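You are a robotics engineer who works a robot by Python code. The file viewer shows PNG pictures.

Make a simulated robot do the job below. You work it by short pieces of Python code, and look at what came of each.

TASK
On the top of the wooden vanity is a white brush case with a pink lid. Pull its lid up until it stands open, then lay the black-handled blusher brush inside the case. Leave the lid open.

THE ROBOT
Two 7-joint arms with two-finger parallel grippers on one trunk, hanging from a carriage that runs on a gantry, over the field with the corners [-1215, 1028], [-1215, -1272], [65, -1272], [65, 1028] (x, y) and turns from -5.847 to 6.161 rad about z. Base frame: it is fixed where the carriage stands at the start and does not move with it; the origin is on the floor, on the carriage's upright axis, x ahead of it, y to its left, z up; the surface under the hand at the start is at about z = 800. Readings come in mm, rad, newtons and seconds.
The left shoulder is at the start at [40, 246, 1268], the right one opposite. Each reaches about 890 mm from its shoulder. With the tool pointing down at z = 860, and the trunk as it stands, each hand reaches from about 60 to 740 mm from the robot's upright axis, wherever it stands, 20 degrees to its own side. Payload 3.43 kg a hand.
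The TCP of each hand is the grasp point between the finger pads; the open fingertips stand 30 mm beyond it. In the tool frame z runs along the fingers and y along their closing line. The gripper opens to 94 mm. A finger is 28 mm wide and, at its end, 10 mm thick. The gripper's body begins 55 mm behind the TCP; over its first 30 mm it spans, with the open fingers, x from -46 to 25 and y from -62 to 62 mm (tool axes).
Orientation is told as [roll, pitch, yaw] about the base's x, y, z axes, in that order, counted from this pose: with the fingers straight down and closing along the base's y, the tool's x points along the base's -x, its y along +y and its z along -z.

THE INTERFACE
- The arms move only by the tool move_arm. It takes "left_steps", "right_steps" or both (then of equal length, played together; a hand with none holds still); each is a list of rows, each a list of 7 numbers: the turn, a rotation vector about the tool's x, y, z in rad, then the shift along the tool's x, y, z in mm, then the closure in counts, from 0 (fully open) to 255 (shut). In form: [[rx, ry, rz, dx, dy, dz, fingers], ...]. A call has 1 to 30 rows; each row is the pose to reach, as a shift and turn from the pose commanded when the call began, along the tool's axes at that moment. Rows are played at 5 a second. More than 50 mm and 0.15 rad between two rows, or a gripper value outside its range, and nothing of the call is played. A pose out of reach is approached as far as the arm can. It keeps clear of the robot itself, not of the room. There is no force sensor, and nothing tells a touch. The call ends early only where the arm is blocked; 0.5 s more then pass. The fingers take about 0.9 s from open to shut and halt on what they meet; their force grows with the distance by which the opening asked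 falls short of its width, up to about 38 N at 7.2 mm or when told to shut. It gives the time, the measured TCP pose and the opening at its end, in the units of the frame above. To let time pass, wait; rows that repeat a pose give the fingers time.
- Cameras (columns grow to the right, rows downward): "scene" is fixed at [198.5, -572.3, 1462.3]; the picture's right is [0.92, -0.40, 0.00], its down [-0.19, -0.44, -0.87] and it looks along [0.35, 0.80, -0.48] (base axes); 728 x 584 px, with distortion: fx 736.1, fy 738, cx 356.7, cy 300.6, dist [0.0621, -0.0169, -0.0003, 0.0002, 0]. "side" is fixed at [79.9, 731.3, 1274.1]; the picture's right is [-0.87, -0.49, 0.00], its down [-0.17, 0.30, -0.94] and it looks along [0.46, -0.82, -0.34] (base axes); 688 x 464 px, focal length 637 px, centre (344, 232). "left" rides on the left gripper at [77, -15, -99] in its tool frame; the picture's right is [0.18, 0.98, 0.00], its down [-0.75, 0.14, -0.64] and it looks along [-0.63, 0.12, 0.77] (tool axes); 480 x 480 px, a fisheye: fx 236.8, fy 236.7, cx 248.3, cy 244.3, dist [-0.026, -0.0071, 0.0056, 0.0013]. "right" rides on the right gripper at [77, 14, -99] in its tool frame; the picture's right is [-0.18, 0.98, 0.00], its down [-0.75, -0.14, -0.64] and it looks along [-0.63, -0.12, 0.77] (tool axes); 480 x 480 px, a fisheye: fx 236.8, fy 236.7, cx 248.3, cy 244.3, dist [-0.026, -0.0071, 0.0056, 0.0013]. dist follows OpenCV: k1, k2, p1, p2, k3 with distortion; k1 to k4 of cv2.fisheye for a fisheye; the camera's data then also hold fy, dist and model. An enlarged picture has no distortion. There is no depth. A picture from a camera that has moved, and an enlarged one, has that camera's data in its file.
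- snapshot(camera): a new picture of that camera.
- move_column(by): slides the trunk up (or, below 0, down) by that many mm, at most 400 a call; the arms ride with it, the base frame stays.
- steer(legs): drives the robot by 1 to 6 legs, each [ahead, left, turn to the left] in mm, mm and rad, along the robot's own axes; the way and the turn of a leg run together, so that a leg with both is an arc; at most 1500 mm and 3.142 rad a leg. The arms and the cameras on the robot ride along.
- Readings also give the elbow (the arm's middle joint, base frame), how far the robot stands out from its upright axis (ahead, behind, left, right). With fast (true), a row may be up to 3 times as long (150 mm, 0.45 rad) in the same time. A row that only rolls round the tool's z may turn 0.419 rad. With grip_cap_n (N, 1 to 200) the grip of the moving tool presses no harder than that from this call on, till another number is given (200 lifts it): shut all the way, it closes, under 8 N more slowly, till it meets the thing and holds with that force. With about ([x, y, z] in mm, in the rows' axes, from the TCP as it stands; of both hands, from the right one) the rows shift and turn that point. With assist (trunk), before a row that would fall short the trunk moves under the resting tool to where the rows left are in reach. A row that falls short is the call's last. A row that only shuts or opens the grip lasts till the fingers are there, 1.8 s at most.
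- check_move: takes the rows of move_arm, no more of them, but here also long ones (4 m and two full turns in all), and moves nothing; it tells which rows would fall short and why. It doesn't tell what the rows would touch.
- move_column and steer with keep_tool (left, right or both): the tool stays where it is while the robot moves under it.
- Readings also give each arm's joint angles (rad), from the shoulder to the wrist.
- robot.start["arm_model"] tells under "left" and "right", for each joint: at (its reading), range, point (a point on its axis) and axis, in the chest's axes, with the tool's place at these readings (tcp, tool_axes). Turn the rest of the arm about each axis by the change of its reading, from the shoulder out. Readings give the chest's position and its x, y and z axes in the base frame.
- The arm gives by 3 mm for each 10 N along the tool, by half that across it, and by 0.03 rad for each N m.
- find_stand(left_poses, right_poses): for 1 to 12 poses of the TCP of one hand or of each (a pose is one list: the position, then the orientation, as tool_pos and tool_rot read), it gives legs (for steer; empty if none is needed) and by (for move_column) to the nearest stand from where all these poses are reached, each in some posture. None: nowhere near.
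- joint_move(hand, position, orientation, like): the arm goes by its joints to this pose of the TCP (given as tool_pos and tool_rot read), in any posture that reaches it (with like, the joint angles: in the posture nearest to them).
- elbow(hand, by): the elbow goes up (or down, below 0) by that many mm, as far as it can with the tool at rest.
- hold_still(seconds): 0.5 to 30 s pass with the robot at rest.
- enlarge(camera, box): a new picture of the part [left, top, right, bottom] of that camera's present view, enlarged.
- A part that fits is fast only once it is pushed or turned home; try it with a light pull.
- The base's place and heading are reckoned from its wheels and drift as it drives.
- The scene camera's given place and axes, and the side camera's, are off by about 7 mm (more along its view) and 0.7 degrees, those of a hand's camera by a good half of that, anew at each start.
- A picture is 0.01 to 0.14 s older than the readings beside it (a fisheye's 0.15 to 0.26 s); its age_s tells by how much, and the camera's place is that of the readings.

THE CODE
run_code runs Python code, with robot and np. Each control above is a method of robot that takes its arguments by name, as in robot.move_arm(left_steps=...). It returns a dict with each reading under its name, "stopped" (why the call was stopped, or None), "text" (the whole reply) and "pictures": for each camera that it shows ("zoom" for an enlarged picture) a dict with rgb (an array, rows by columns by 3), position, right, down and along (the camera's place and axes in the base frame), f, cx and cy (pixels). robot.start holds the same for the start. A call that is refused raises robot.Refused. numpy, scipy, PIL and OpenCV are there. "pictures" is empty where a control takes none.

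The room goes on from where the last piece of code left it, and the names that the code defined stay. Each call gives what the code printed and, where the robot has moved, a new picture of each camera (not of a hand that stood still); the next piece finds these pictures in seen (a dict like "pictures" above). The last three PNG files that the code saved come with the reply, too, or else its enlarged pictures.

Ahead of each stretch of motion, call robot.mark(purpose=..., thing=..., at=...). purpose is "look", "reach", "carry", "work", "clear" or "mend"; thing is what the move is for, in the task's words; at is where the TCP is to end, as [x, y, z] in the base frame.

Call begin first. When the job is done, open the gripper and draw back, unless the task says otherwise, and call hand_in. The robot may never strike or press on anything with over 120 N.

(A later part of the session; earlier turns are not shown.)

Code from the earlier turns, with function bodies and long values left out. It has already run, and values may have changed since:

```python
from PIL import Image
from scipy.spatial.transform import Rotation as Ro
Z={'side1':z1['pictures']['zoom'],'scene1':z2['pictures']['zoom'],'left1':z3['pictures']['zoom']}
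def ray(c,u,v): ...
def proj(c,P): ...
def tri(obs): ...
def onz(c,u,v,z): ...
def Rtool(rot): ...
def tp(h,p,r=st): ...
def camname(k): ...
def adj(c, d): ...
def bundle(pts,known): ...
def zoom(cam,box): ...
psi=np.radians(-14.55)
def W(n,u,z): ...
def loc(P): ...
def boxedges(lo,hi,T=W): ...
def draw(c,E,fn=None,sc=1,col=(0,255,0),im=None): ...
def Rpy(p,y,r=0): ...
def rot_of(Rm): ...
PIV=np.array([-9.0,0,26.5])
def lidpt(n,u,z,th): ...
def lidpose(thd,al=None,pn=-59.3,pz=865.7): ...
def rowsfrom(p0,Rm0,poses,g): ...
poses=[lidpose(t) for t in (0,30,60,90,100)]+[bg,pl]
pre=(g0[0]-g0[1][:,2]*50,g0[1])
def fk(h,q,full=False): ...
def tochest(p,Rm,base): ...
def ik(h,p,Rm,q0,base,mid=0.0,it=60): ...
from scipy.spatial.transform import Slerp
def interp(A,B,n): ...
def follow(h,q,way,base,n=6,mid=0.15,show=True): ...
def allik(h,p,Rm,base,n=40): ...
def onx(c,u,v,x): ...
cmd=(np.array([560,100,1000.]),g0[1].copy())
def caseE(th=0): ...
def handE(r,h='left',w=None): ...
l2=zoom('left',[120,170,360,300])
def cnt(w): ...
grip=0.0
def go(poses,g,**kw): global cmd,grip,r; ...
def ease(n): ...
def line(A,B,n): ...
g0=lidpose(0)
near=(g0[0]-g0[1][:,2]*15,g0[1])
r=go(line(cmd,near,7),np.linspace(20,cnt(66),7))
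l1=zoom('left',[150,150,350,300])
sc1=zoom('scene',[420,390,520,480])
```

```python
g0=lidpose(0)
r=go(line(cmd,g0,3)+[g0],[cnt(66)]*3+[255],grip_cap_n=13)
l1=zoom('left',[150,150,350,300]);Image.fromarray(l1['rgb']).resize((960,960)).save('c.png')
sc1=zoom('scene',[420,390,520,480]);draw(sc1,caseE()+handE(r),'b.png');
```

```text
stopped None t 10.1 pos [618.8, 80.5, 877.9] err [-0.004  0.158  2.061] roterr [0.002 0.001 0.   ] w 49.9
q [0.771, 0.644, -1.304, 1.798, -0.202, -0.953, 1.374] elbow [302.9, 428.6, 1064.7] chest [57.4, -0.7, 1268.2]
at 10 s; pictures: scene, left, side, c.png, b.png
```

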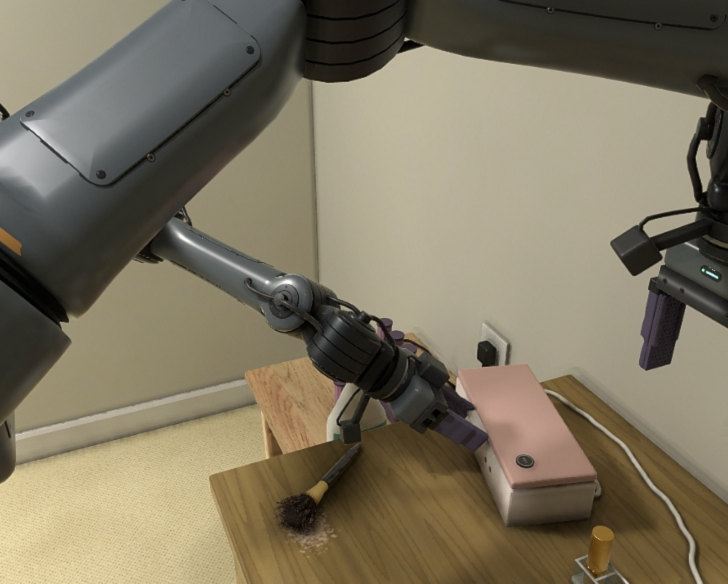

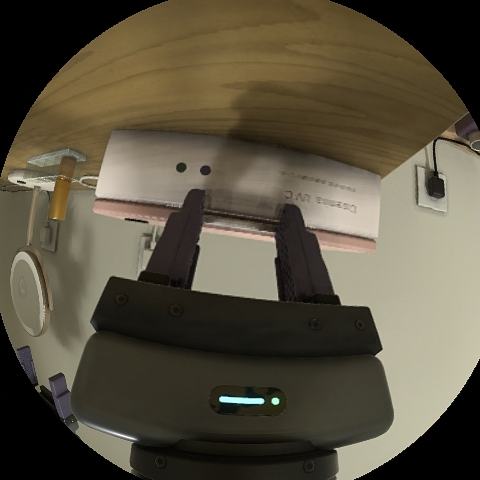

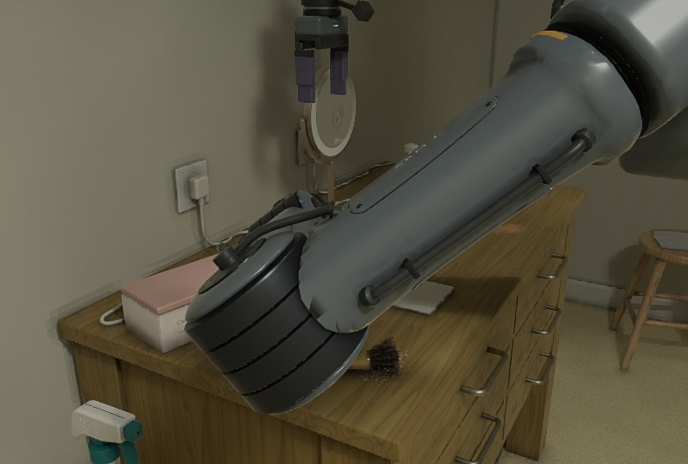

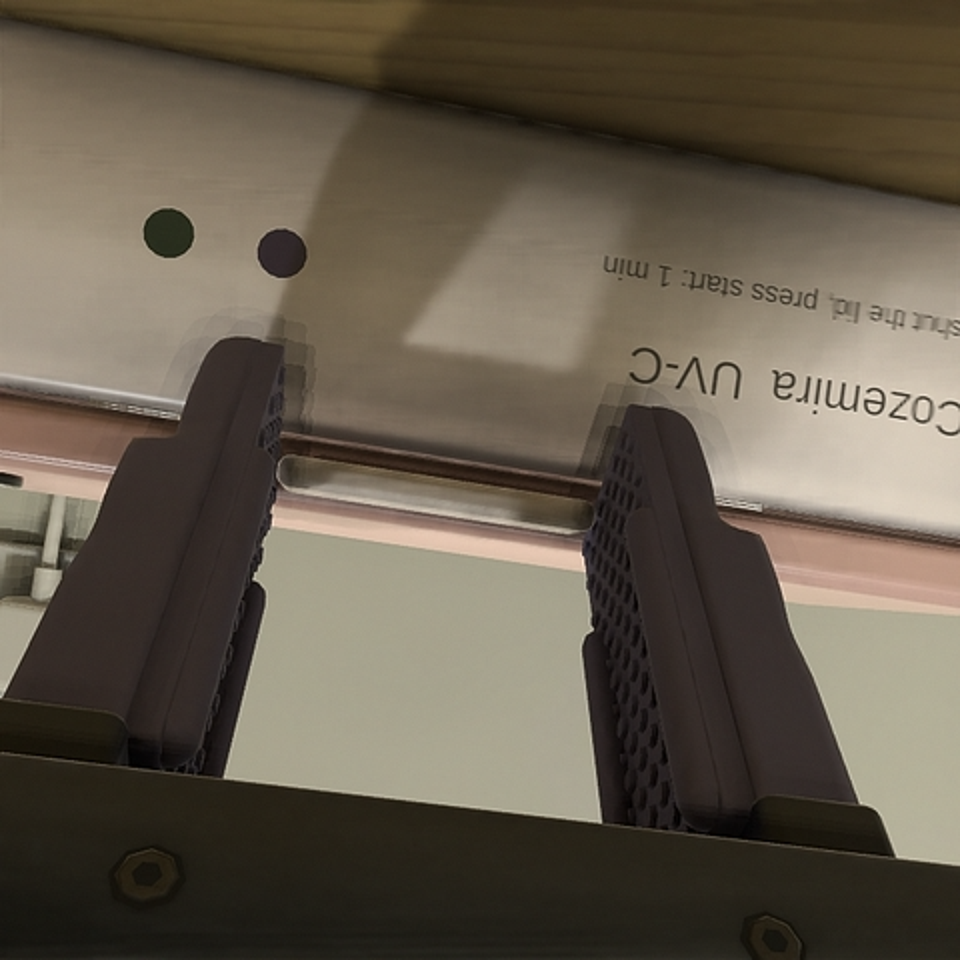

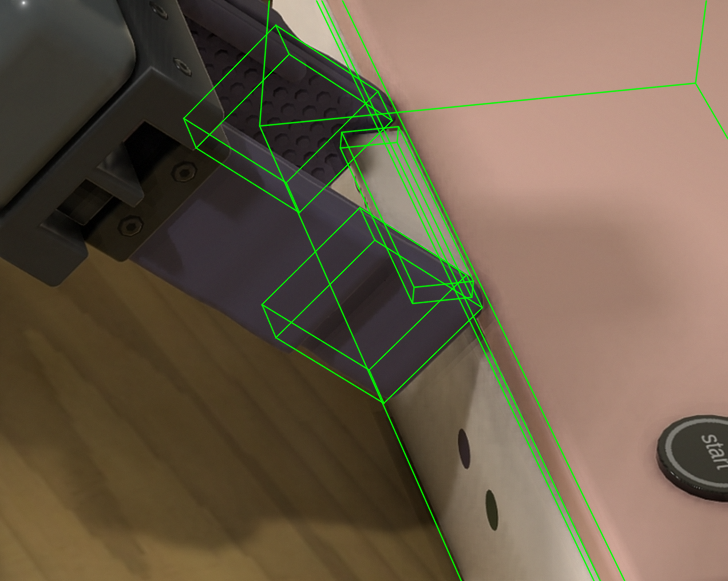

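```python
robot.mark(purpose='work',thing='pink lid of the brush case',at=[float(x) for x in lidpose(98)[0]])
ths=[1.5,4,8,13,19,26,33,40,46,50]
r=go([lidpose(t) for t in ths],255)
l1=zoom('left',[150,150,350,300]);Image.fromarray(l1['rgb']).resize((720,720)).save('c.png')
sc1=zoom('scene',[430,280,630,540]);draw(sc1,caseE(50)+handE(r),'b.png');
```

```text
stopped None t 12.6 pos [666.6, 67.5, 967.7] err [ 0.381 -0.535  0.709] roterr [ 0.003 -0.001  0.002] w 49.9
q [0.977, 0.302, -0.843, 1.457, -1.436, -0.937, 1.977] elbow [382.0, 325.5, 1099.4] chest [57.4, -0.4, 1268.3]
at 13 s; pictures: scene, left, side, c.png, b.png
```

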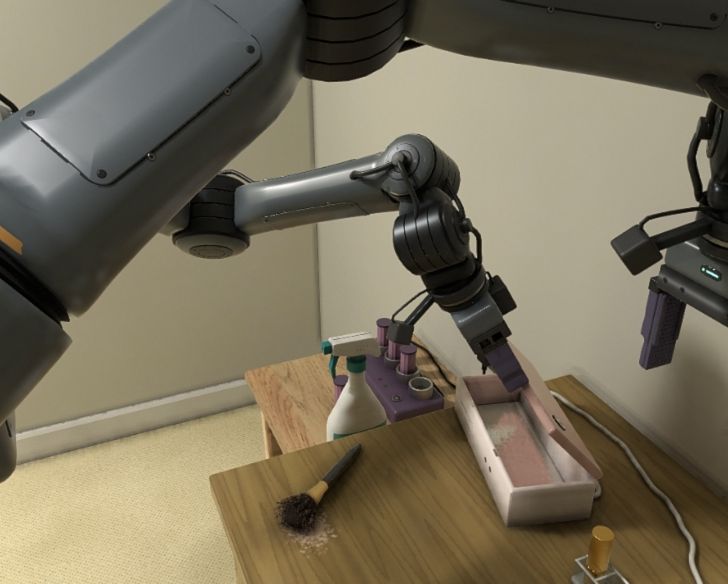

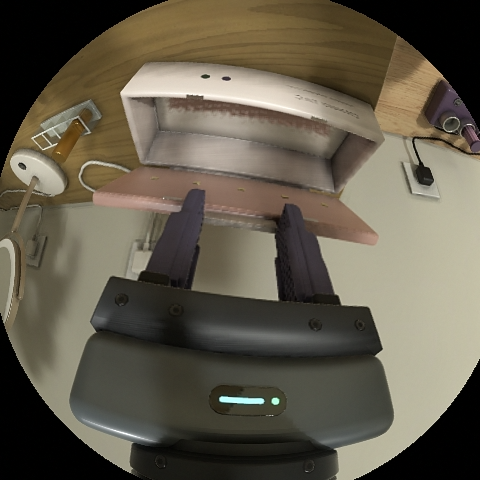

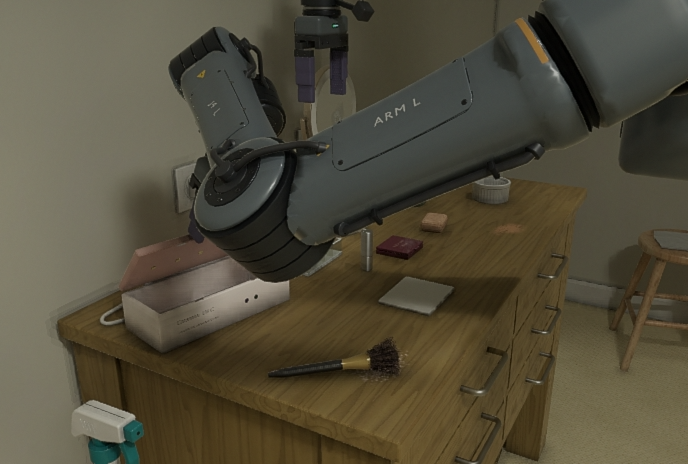

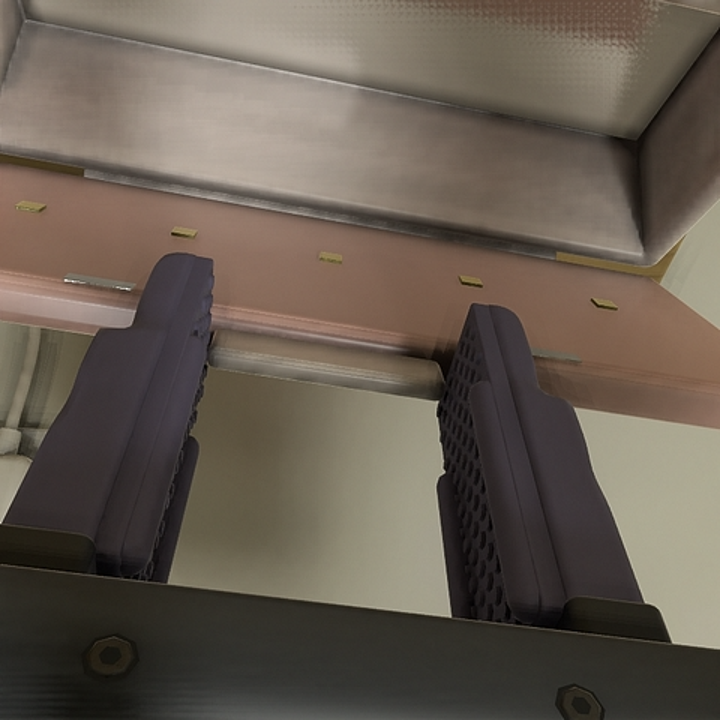

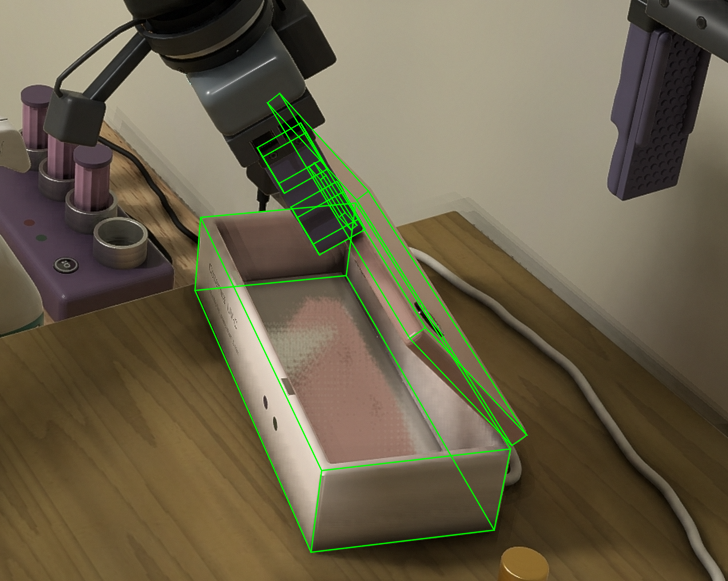

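```python
ths=[53,58,65,72,79,85,90,94,96]
ps=[lidpose(t) for t in ths]
ck=robot.check_move(left_steps=rowsfrom(*cmd,ps,255))['text'];print(ck)
if 'every row' in ck:
    r=go(ps,255)
    l1=zoom('left',[150,150,350,300]);Image.fromarray(l1['rgb']).resize((720,720)).save('c.png')
    sc1=zoom('scene',[430,280,630,540]);draw(sc1,caseE(96)+handE(r),'b.png');Image.fromarray(sc1['rgb']).save('a.png')
```

```text
every row is in reach
stopped None t 14.9 pos [752.8, 44.1, 995.8] err [-1.505 -1.073  2.054] roterr [ 0.003  0.002 -0.005] w 49.9
q [1.452, -0.173, -0.651, 0.129, -1.218, -0.915, 1.278] elbow [429.2, 171.1, 1252.4] chest [57.5, -1.1, 1268.5]
at 15 s; pictures: scene, left, side, c.png, b.png, a.png
```

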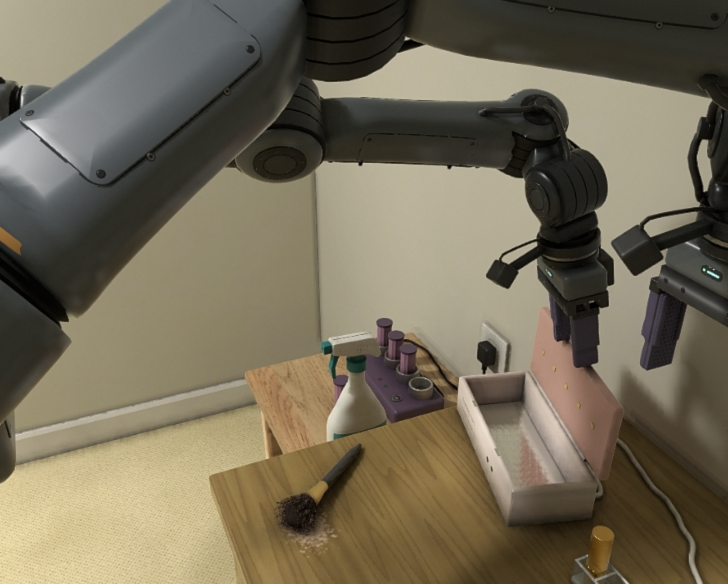

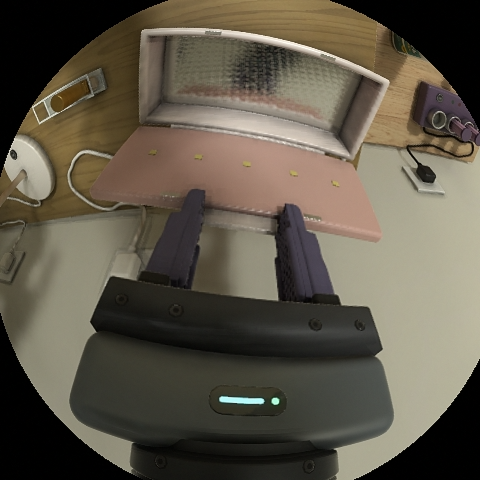

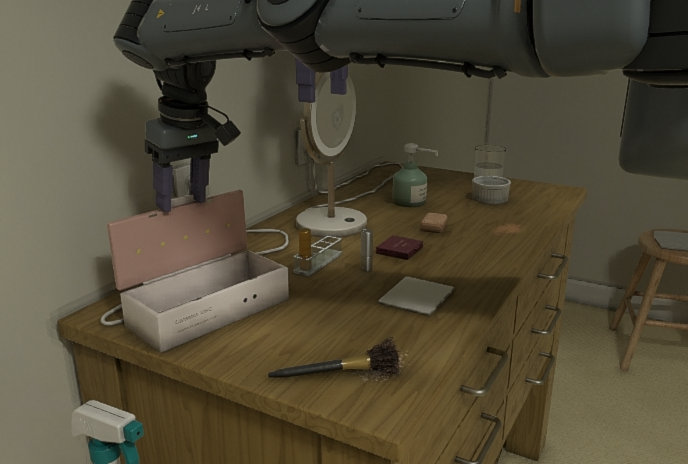

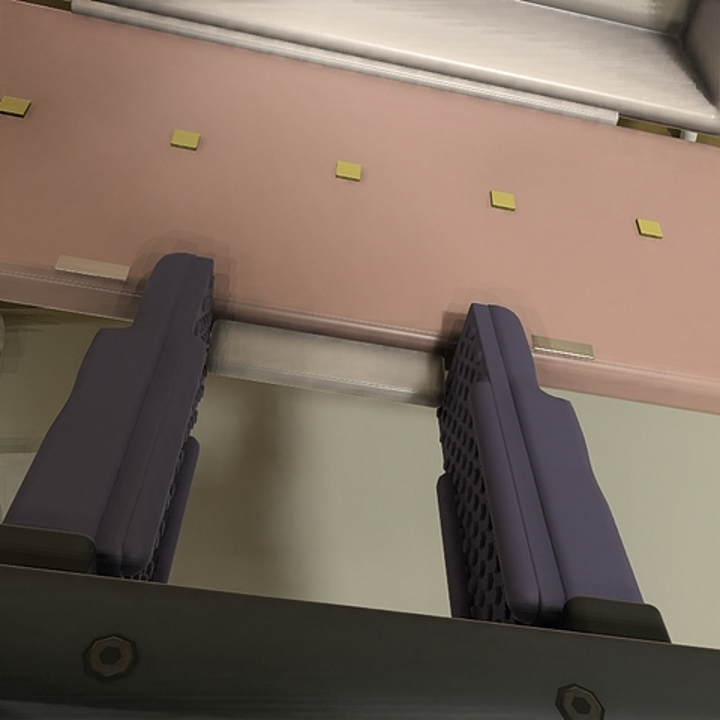

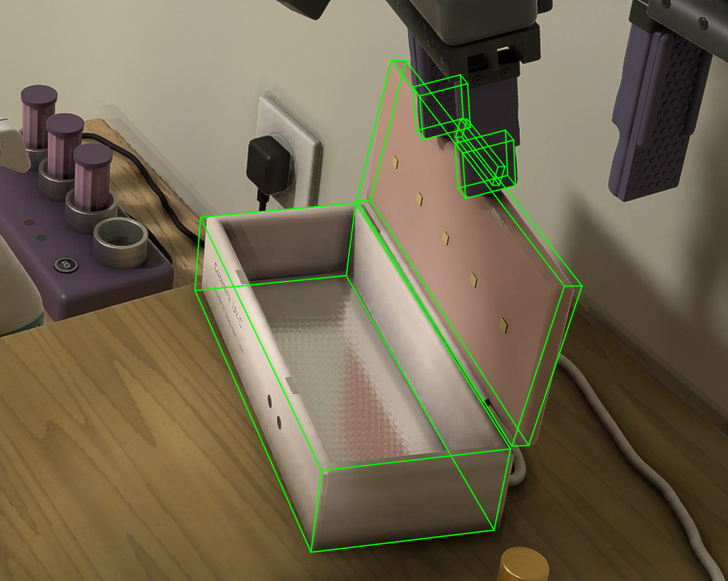

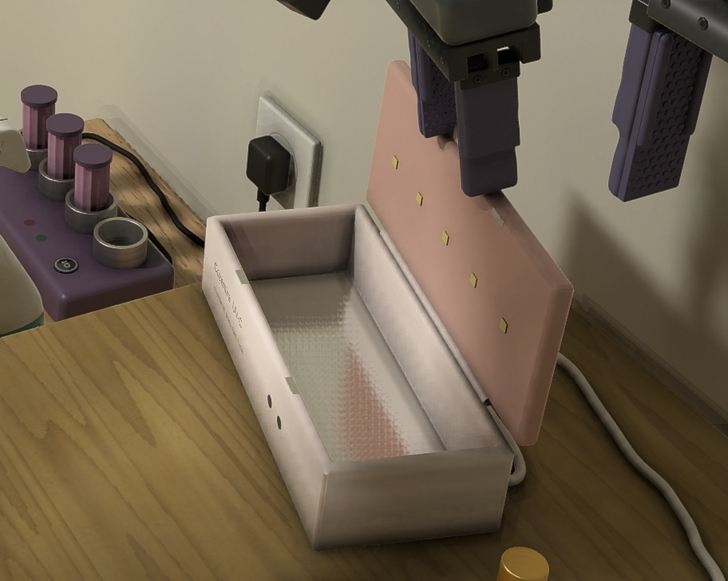

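```python
sd=zoom('side',[95,175,305,360]);sc1=zoom('scene',[445,295,635,535]);l1=zoom('left',[85,20,395,250])
Image.fromarray(sd['rgb']).resize((1376,928),Image.LANCZOS).save('a.png');Image.fromarray(sc1['rgb']).resize((1456,1162),Image.LANCZOS).save('b.png');Image.fromarray(l1['rgb']).resize((960,960),Image.LANCZOS).save('c.png')
```

```text
at 15 s; pictures: a.png, b.png, c.png
```

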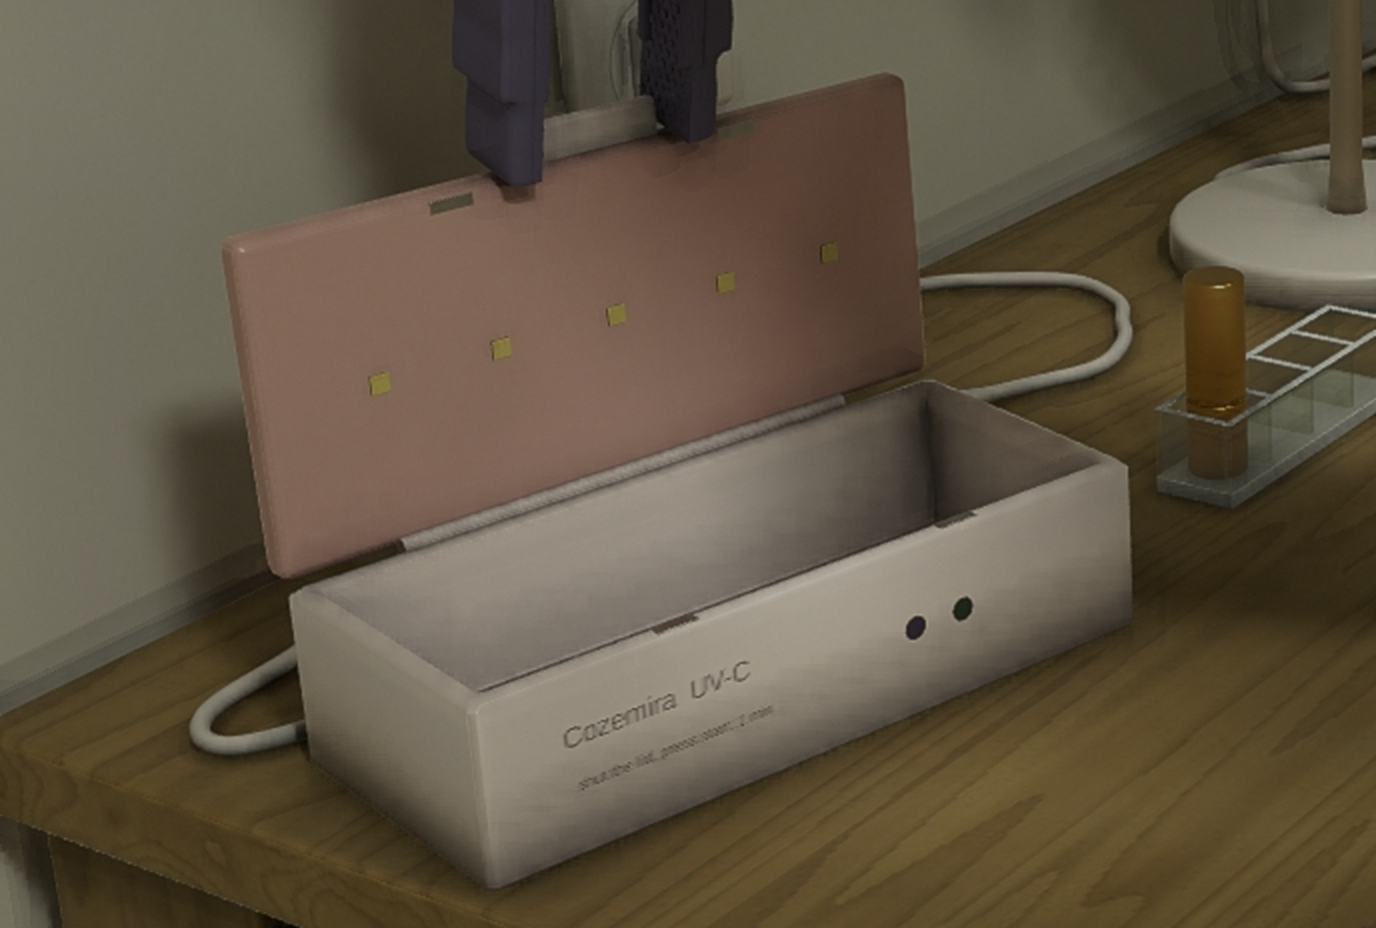

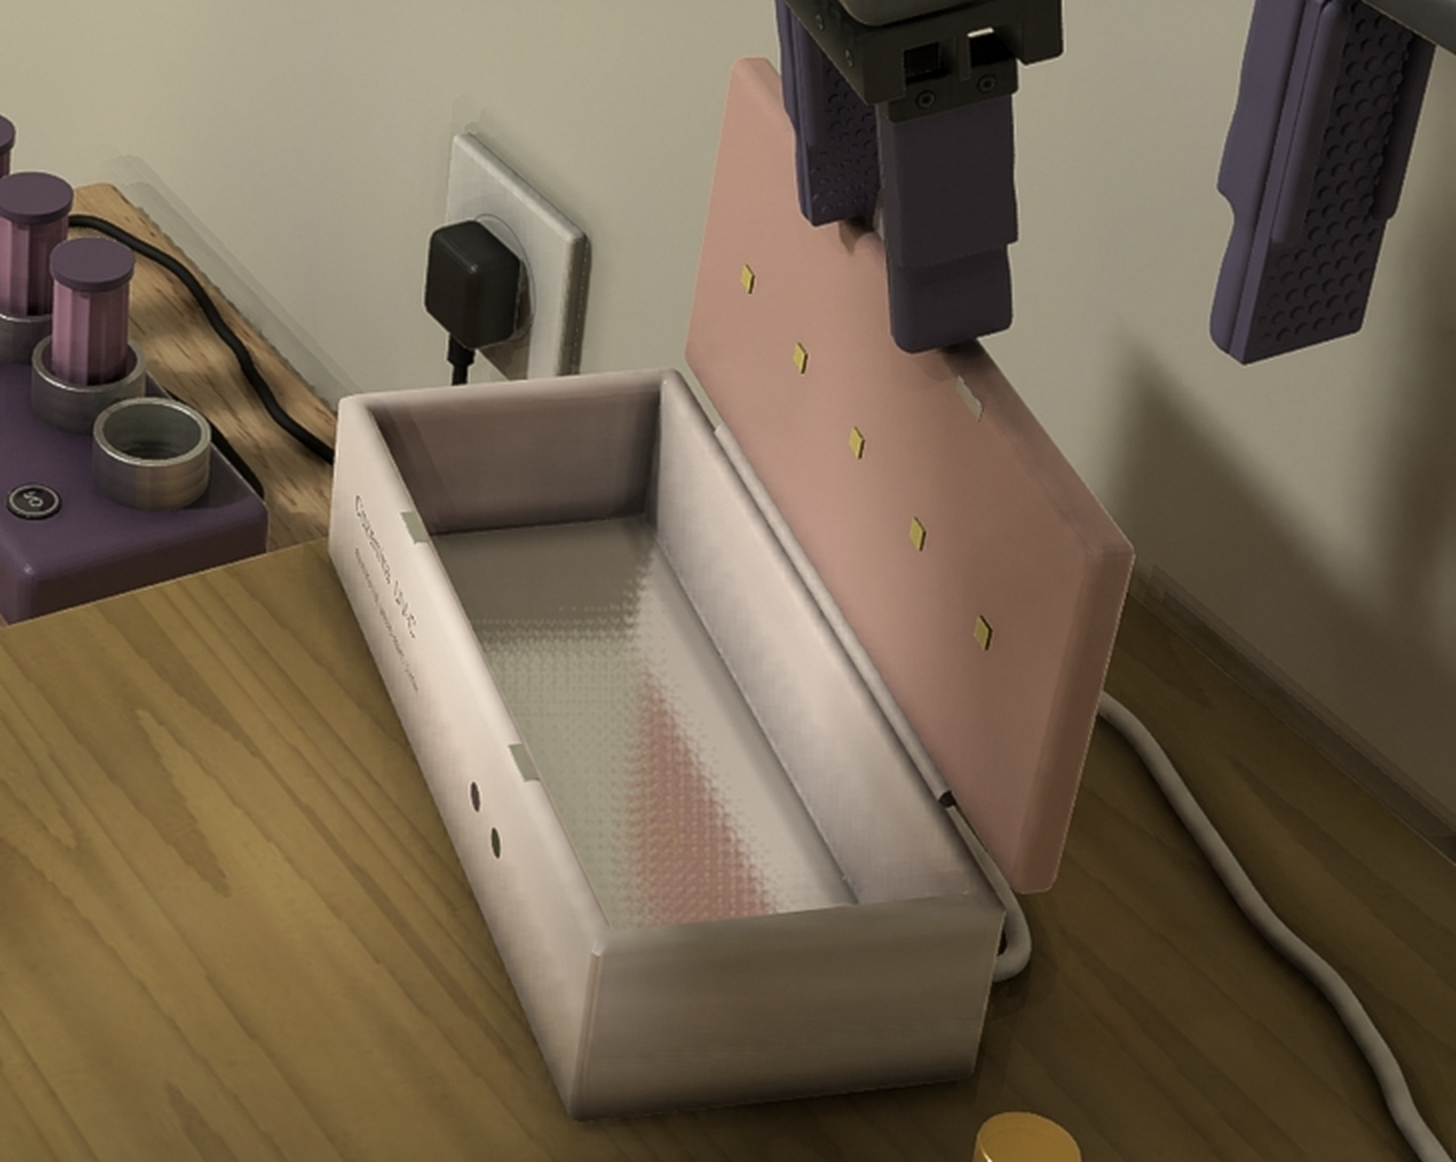

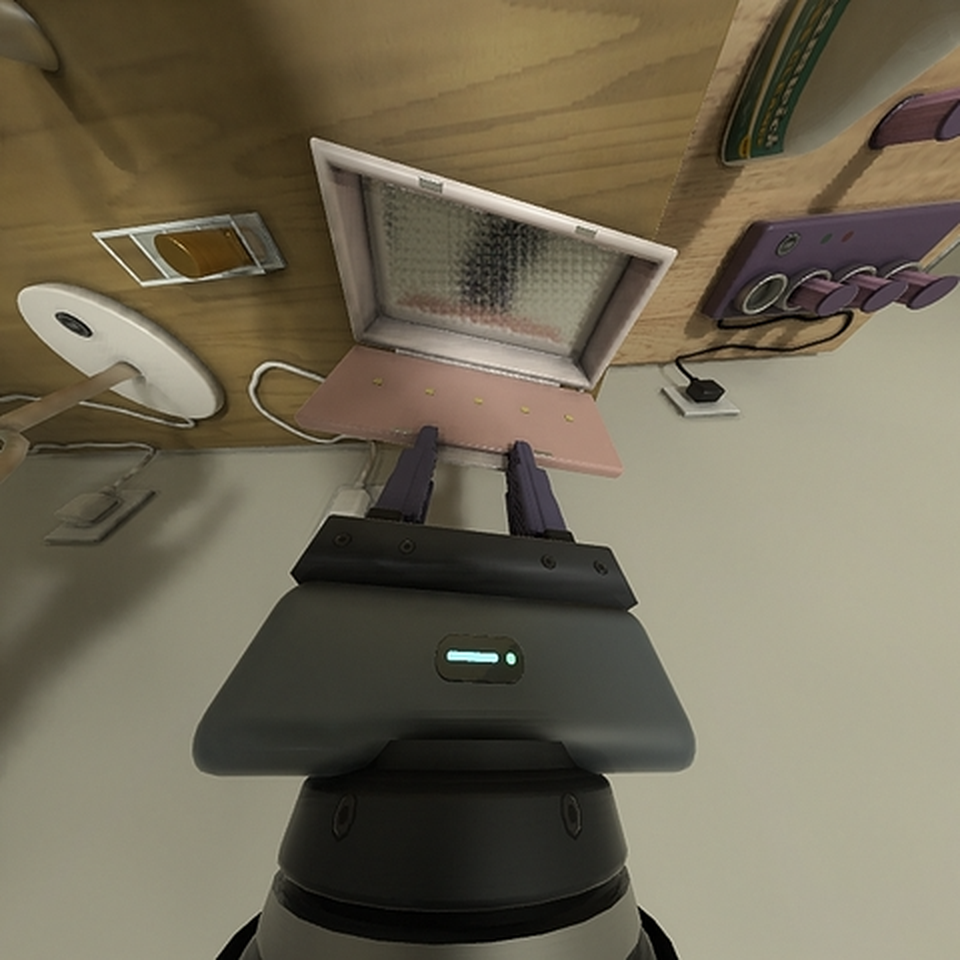

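```python
def t2(a_,b_): 
    p,e=tri([(sd,a_[0]/2-.25,a_[1]/2-.25),(sc1,b_[0]/2-.25,b_[1]/2-.25)]);return loc(p),e[0].round(1)
for n,a_,b_ in [('led1',(915,628),(475,797)),('led2',(962,608),(495,843)),('uvL',(380,384),(747,278)),('uvM',(616,315),(856,442)),('uvR',(828,253),(983,633)),
 ('magL lid',(451,204),(969,398)),('magR lid',(736,130),(969,398)),('hingeR',(845,400),(948,800)),('hingeL',(402,546),(718,428)),('magL',(675,624),(414,528)),('magR',(955,519),(523,762)),
 ('botFR',(1131,622),(573,1119)),('botFL',(494,888),(329,556)),('topBL',(293,594),(675,370)),('lid low R in',(924,367),(1017,890)),('lid top R in',(903,76),(1100,550)),('lid top L in',(240,250),(735,62)),('lid low L in',(282,578),(686,360))]:
    print(n,*t2(a_,b_))
print('floor corner',loc(tri([(sc1,646/2,517/2),(l1,572/2,357/2)])[0]))
for th,al in [(100,78.4),(103,77),(106,76),(110,76)]:
    print(th,al,robot.check_move(left_steps=rowsfrom(*cmd,[lidpose(th,al)],255))['text'][:230])
```

```text
led1 [-49.614 -29.169 829.86 ] 0.3
led2 [-49.853 -47.181 830.088] 0.5
uvL [ 57.094  79.291 911.58 ] 0.5
uvM [ 56.326  -0.258 911.16 ] 0.4
uvR [ 55.77  -80.051 910.572] 0.2
magL lid [100.888  16.976 926.72 ] 16.3
magR lid [ 57.981 -49.955 959.175] 0.2
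hingeR [ 53.948 -81.482 858.951] 0.4
hingeL [ 54.888  79.633 860.094] 0.5
magL [-44.541  50.296 858.216] 0.2
magR [-45.723 -49.287 858.146] 0.3
botFR [ -49.244 -115.145  800.651] 0.4
botFL [-46.678 115.279 800.747] 0.8
topBL [ 55.273 114.784 856.57 ] 0.5
lid low R in [  56.118 -116.052  860.036] 0.4
lid top R in [  59.222 -116.435  962.249] 0.4
lid top L in [ 60.778 114.207 961.693] 0.7
lid low L in [ 58.869 115.374 860.111] 0.1
floor corner [ 42.704  91.623 821.325]
100 78.4 every row is in reach
103 77 every row is in reach
106 76 every row is in reach
110 76 every row is in reach
at 15 s; pictures: scene, side
```

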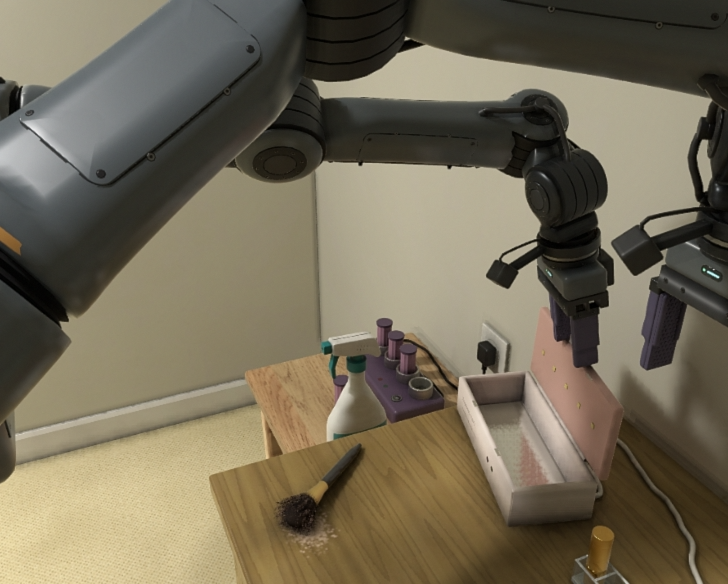

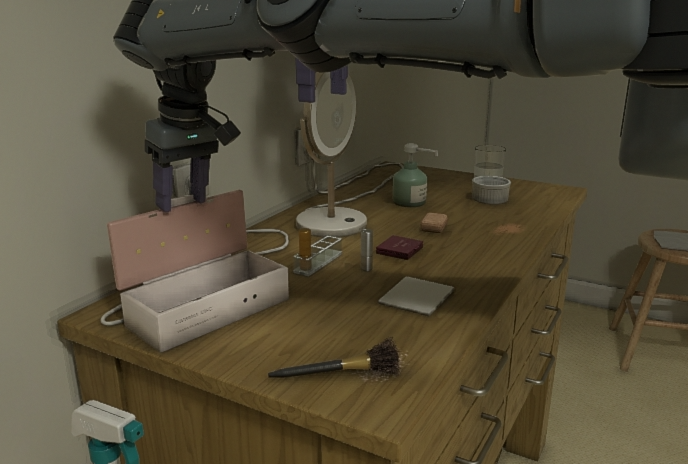

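```python
pv=loc(cmd[0]+cmd[1]@PIV);print(pv)
def more(dd,al,dr=0):
    th=np.radians(dd);dn,dz=pv[0]-54.5,pv[2]-859.5
    k=1+dr/np.hypot(dn,dz)
    Rm=Rpy(-np.radians(90-al),psi)
    return W(54.5+k*(dn*np.cos(th)+dz*np.sin(th)),pv[1],859.5+k*(-dn*np.sin(th)+dz*np.cos(th)))-Rm@PIV,Rm
ps=[more(2,78.1,-.3),more(5,77.6,-.6),more(7.5,77.2,-.8),more(8.5,77,-.8)]
r=go(ps,255)
sd=zoom('side',[95,175,305,360]);sc1=zoom('scene',[445,295,635,535])
Image.fromarray(sd['rgb']).resize((1376,928),Image.LANCZOS).save('a.png');Image.fromarray(sc1['rgb']).resize((1456,1162),Image.LANCZOS).save('b.png')
```

```text
[ 68.751   0.4   969.597]
stopped None t 16.2 pos [769.7, 40.6, 991.4] err [ 0.574 -0.726  2.092] roterr [ 0.001  0.006 -0.006] w 50.2
q [1.417, -0.175, -0.48, 0.145, -1.056, -1.059, 1.089] elbow [427.4, 172.6, 1240.4] chest [58.4, -0.5, 1265.7]
at 16 s; pictures: scene, left, side, a.png, b.png
```

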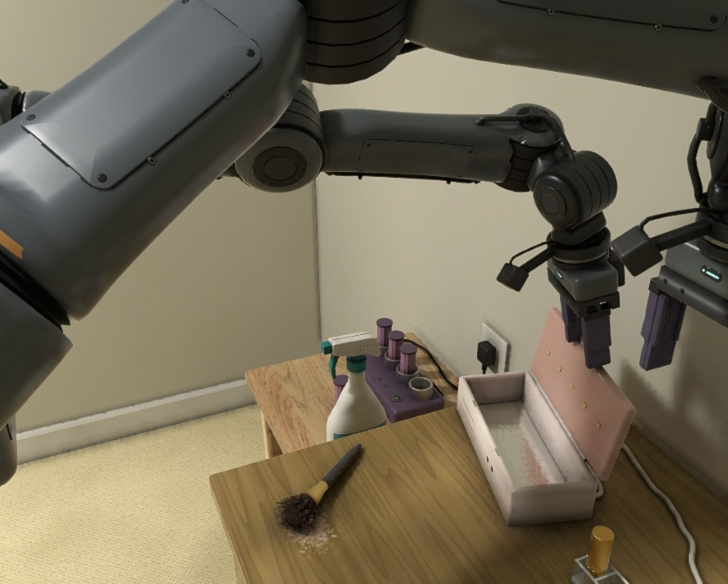

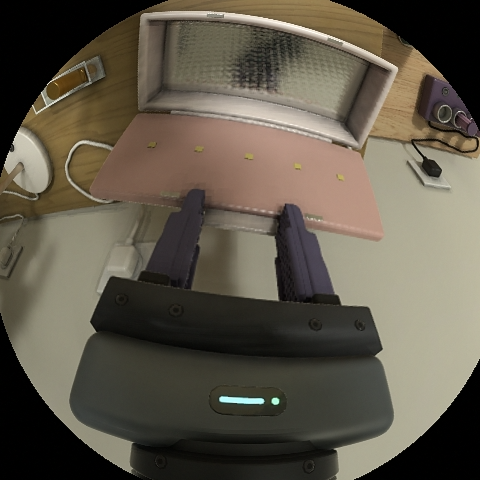

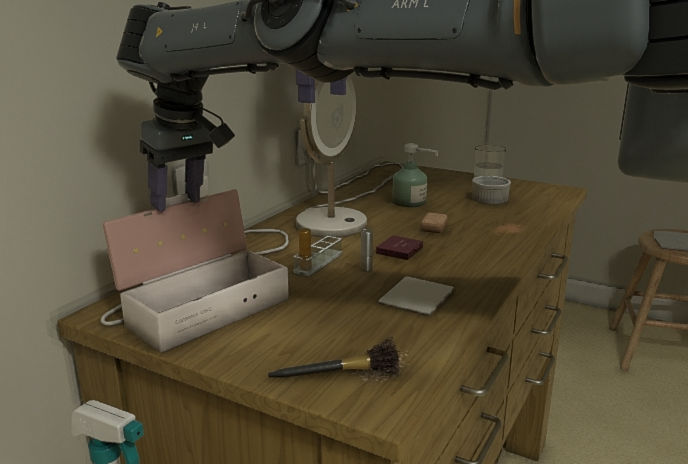

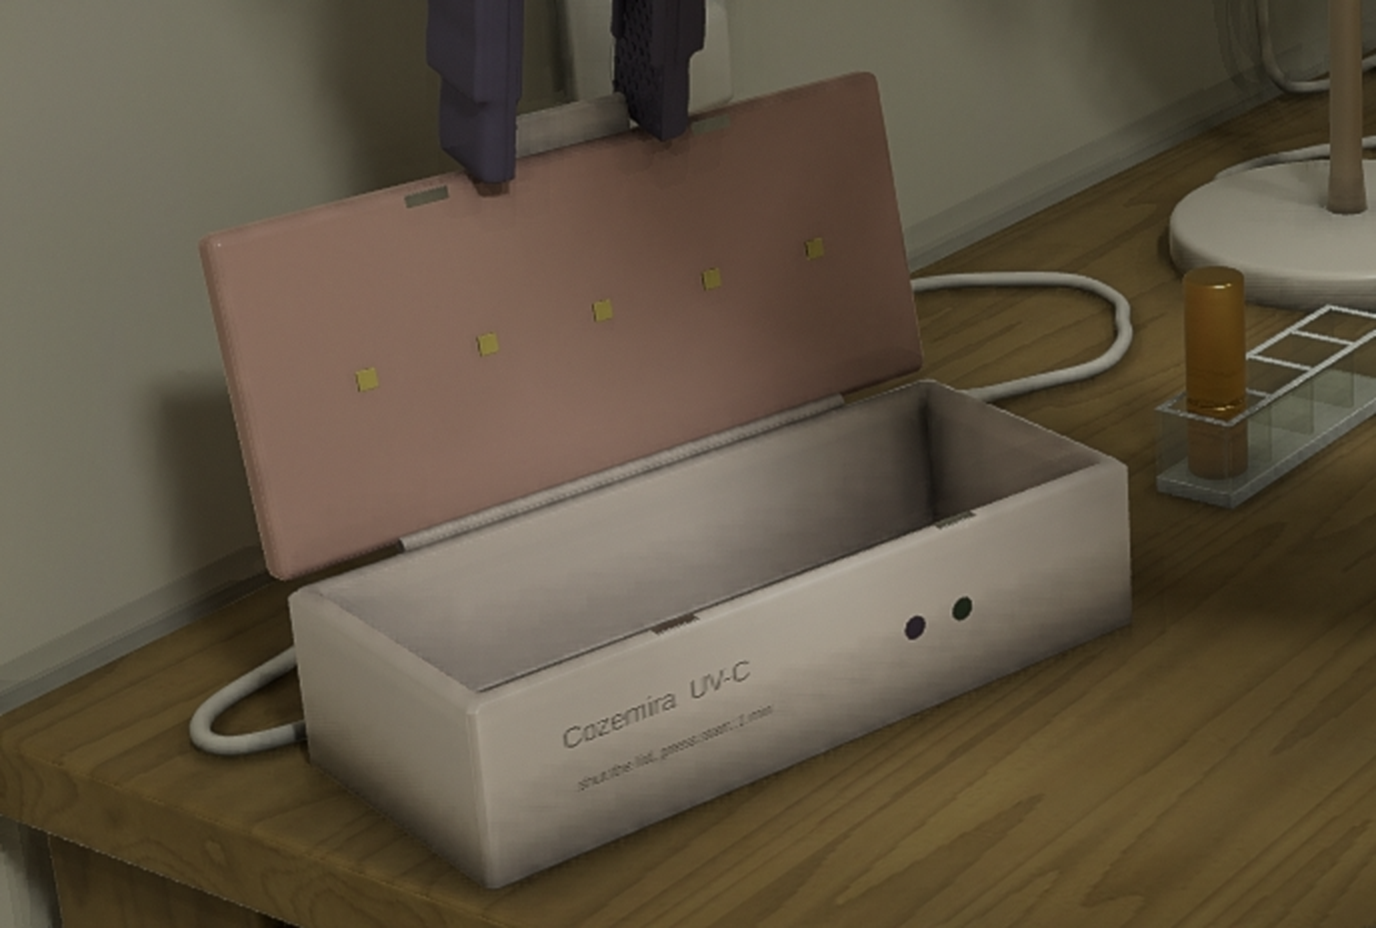

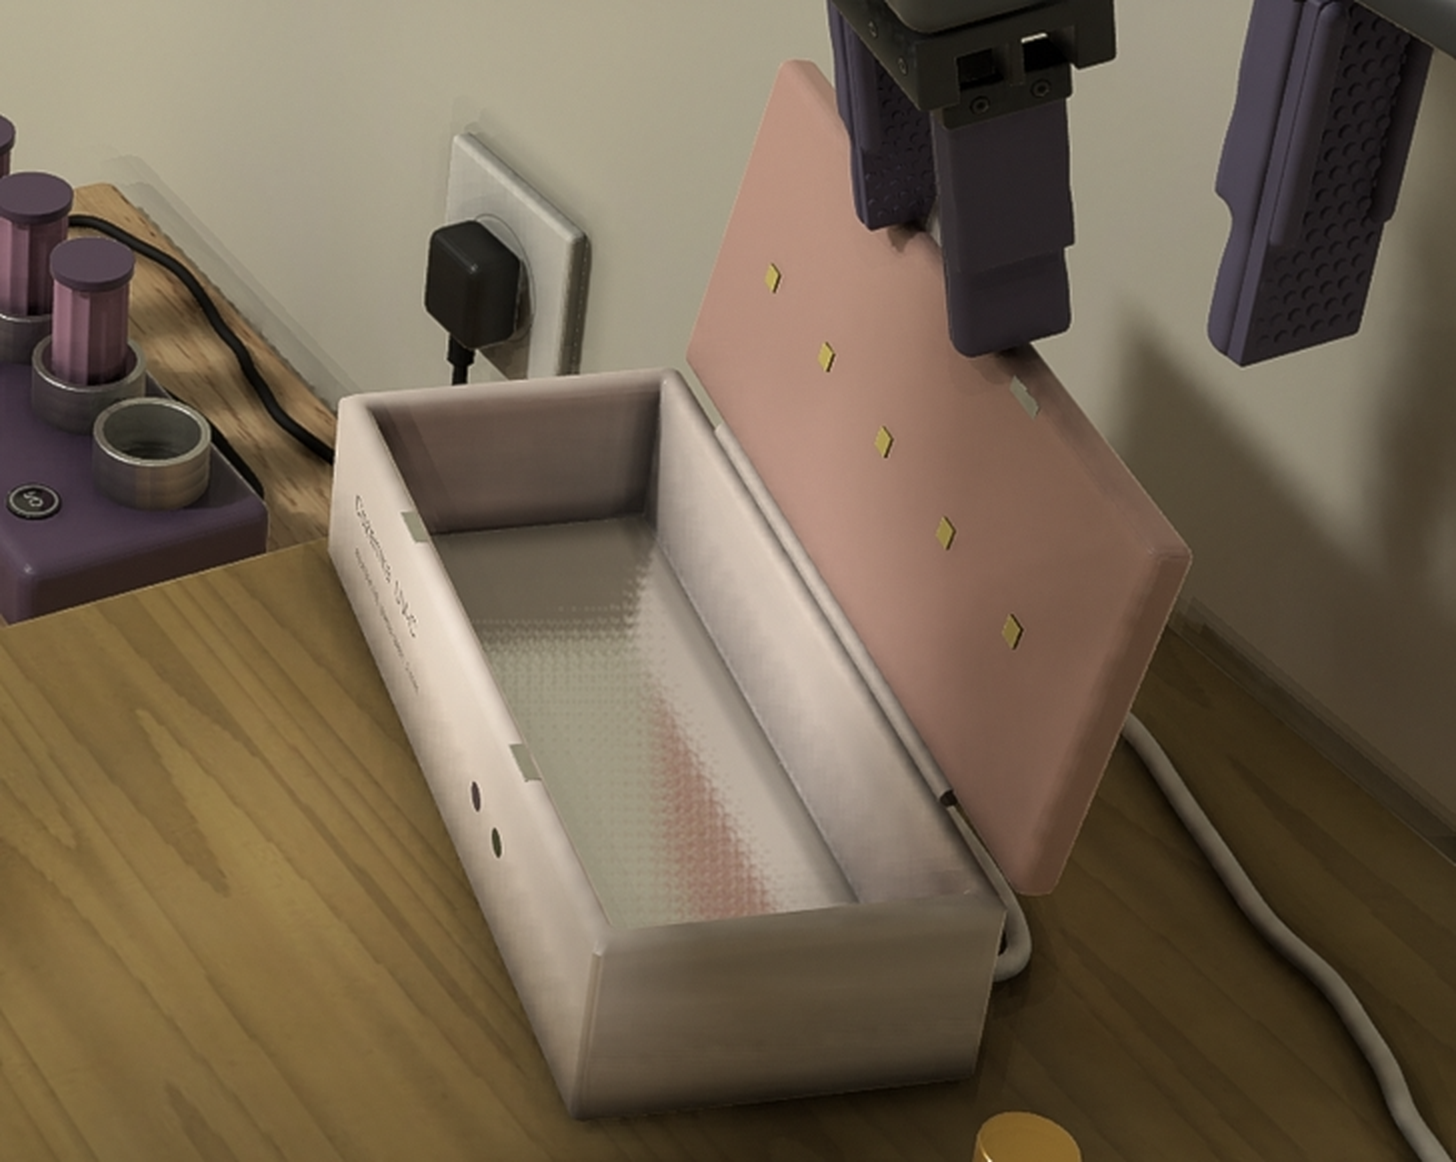

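```python
for n,a_,b_ in [('led1',(915,628),(476,797)),('uvM',(602,311),(883,441)),('magR lid',(712,125),(1025,397)),('inner top BL',(318,597),(660,380)),('inner top FL',(478,692),(367,403)),('inner top FR',(1101,461),(611,927)),('inner top BR',(922,392),(980,895))]:
    print(n,*t2(a_,b_))
for z in (803,806,809,812): print(z,loc(onz(sc1,646/2,517/2,z)),loc(onz(sc1,858/2,902/2,z)),loc(onz(sd,482/2,690/2,z)),loc(onz(sd,934/2,523/2,z)))
sb=zoom('side',[260,330,415,390]);cb=zoom('scene',[265,435,375,545])
Image.fromarray(sb['rgb']).resize((1376,928),Image.LANCZOS).save('a.png');Image.fromarray(cb['rgb']).resize((1456,1162),Image.LANCZOS).save('b.png')
```

```text
led1 [-49.411 -29.251 829.82 ] 0.2
uvM [ 63.986  -0.077 910.475] 0.4
magR lid [ 72.345 -50.417 957.806] 0.6
inner top BL [ 48.946 110.465 856.401] 0.7
inner top FL [-40.682 110.838 858.308] 0.0
inner top FR [ -43.541 -109.665  857.56 ] 0.4
inner top BR [  50.203 -110.319  854.22 ] 0.3
803 [ 52.666 114.952 803.   ] [ 49.189 -55.885 803.   ] [ 55.65   58.371 803.   ] [  52.622 -114.511  803.   ]
806 [ 50.947 111.13  806.   ] [ 47.486 -58.932 806.   ] [ 50.415  61.146 806.   ] [  47.406 -110.626  806.   ]
809 [ 49.229 107.309 809.   ] [ 45.783 -61.979 809.   ] [ 45.18   63.922 809.   ] [  42.191 -106.741  809.   ]
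812 [ 47.51  103.488 812.   ] [ 44.081 -65.025 812.   ] [ 39.946  66.697 812.   ] [  36.976 -102.856  812.   ]
at 16 s; pictures: a.png, b.png
```

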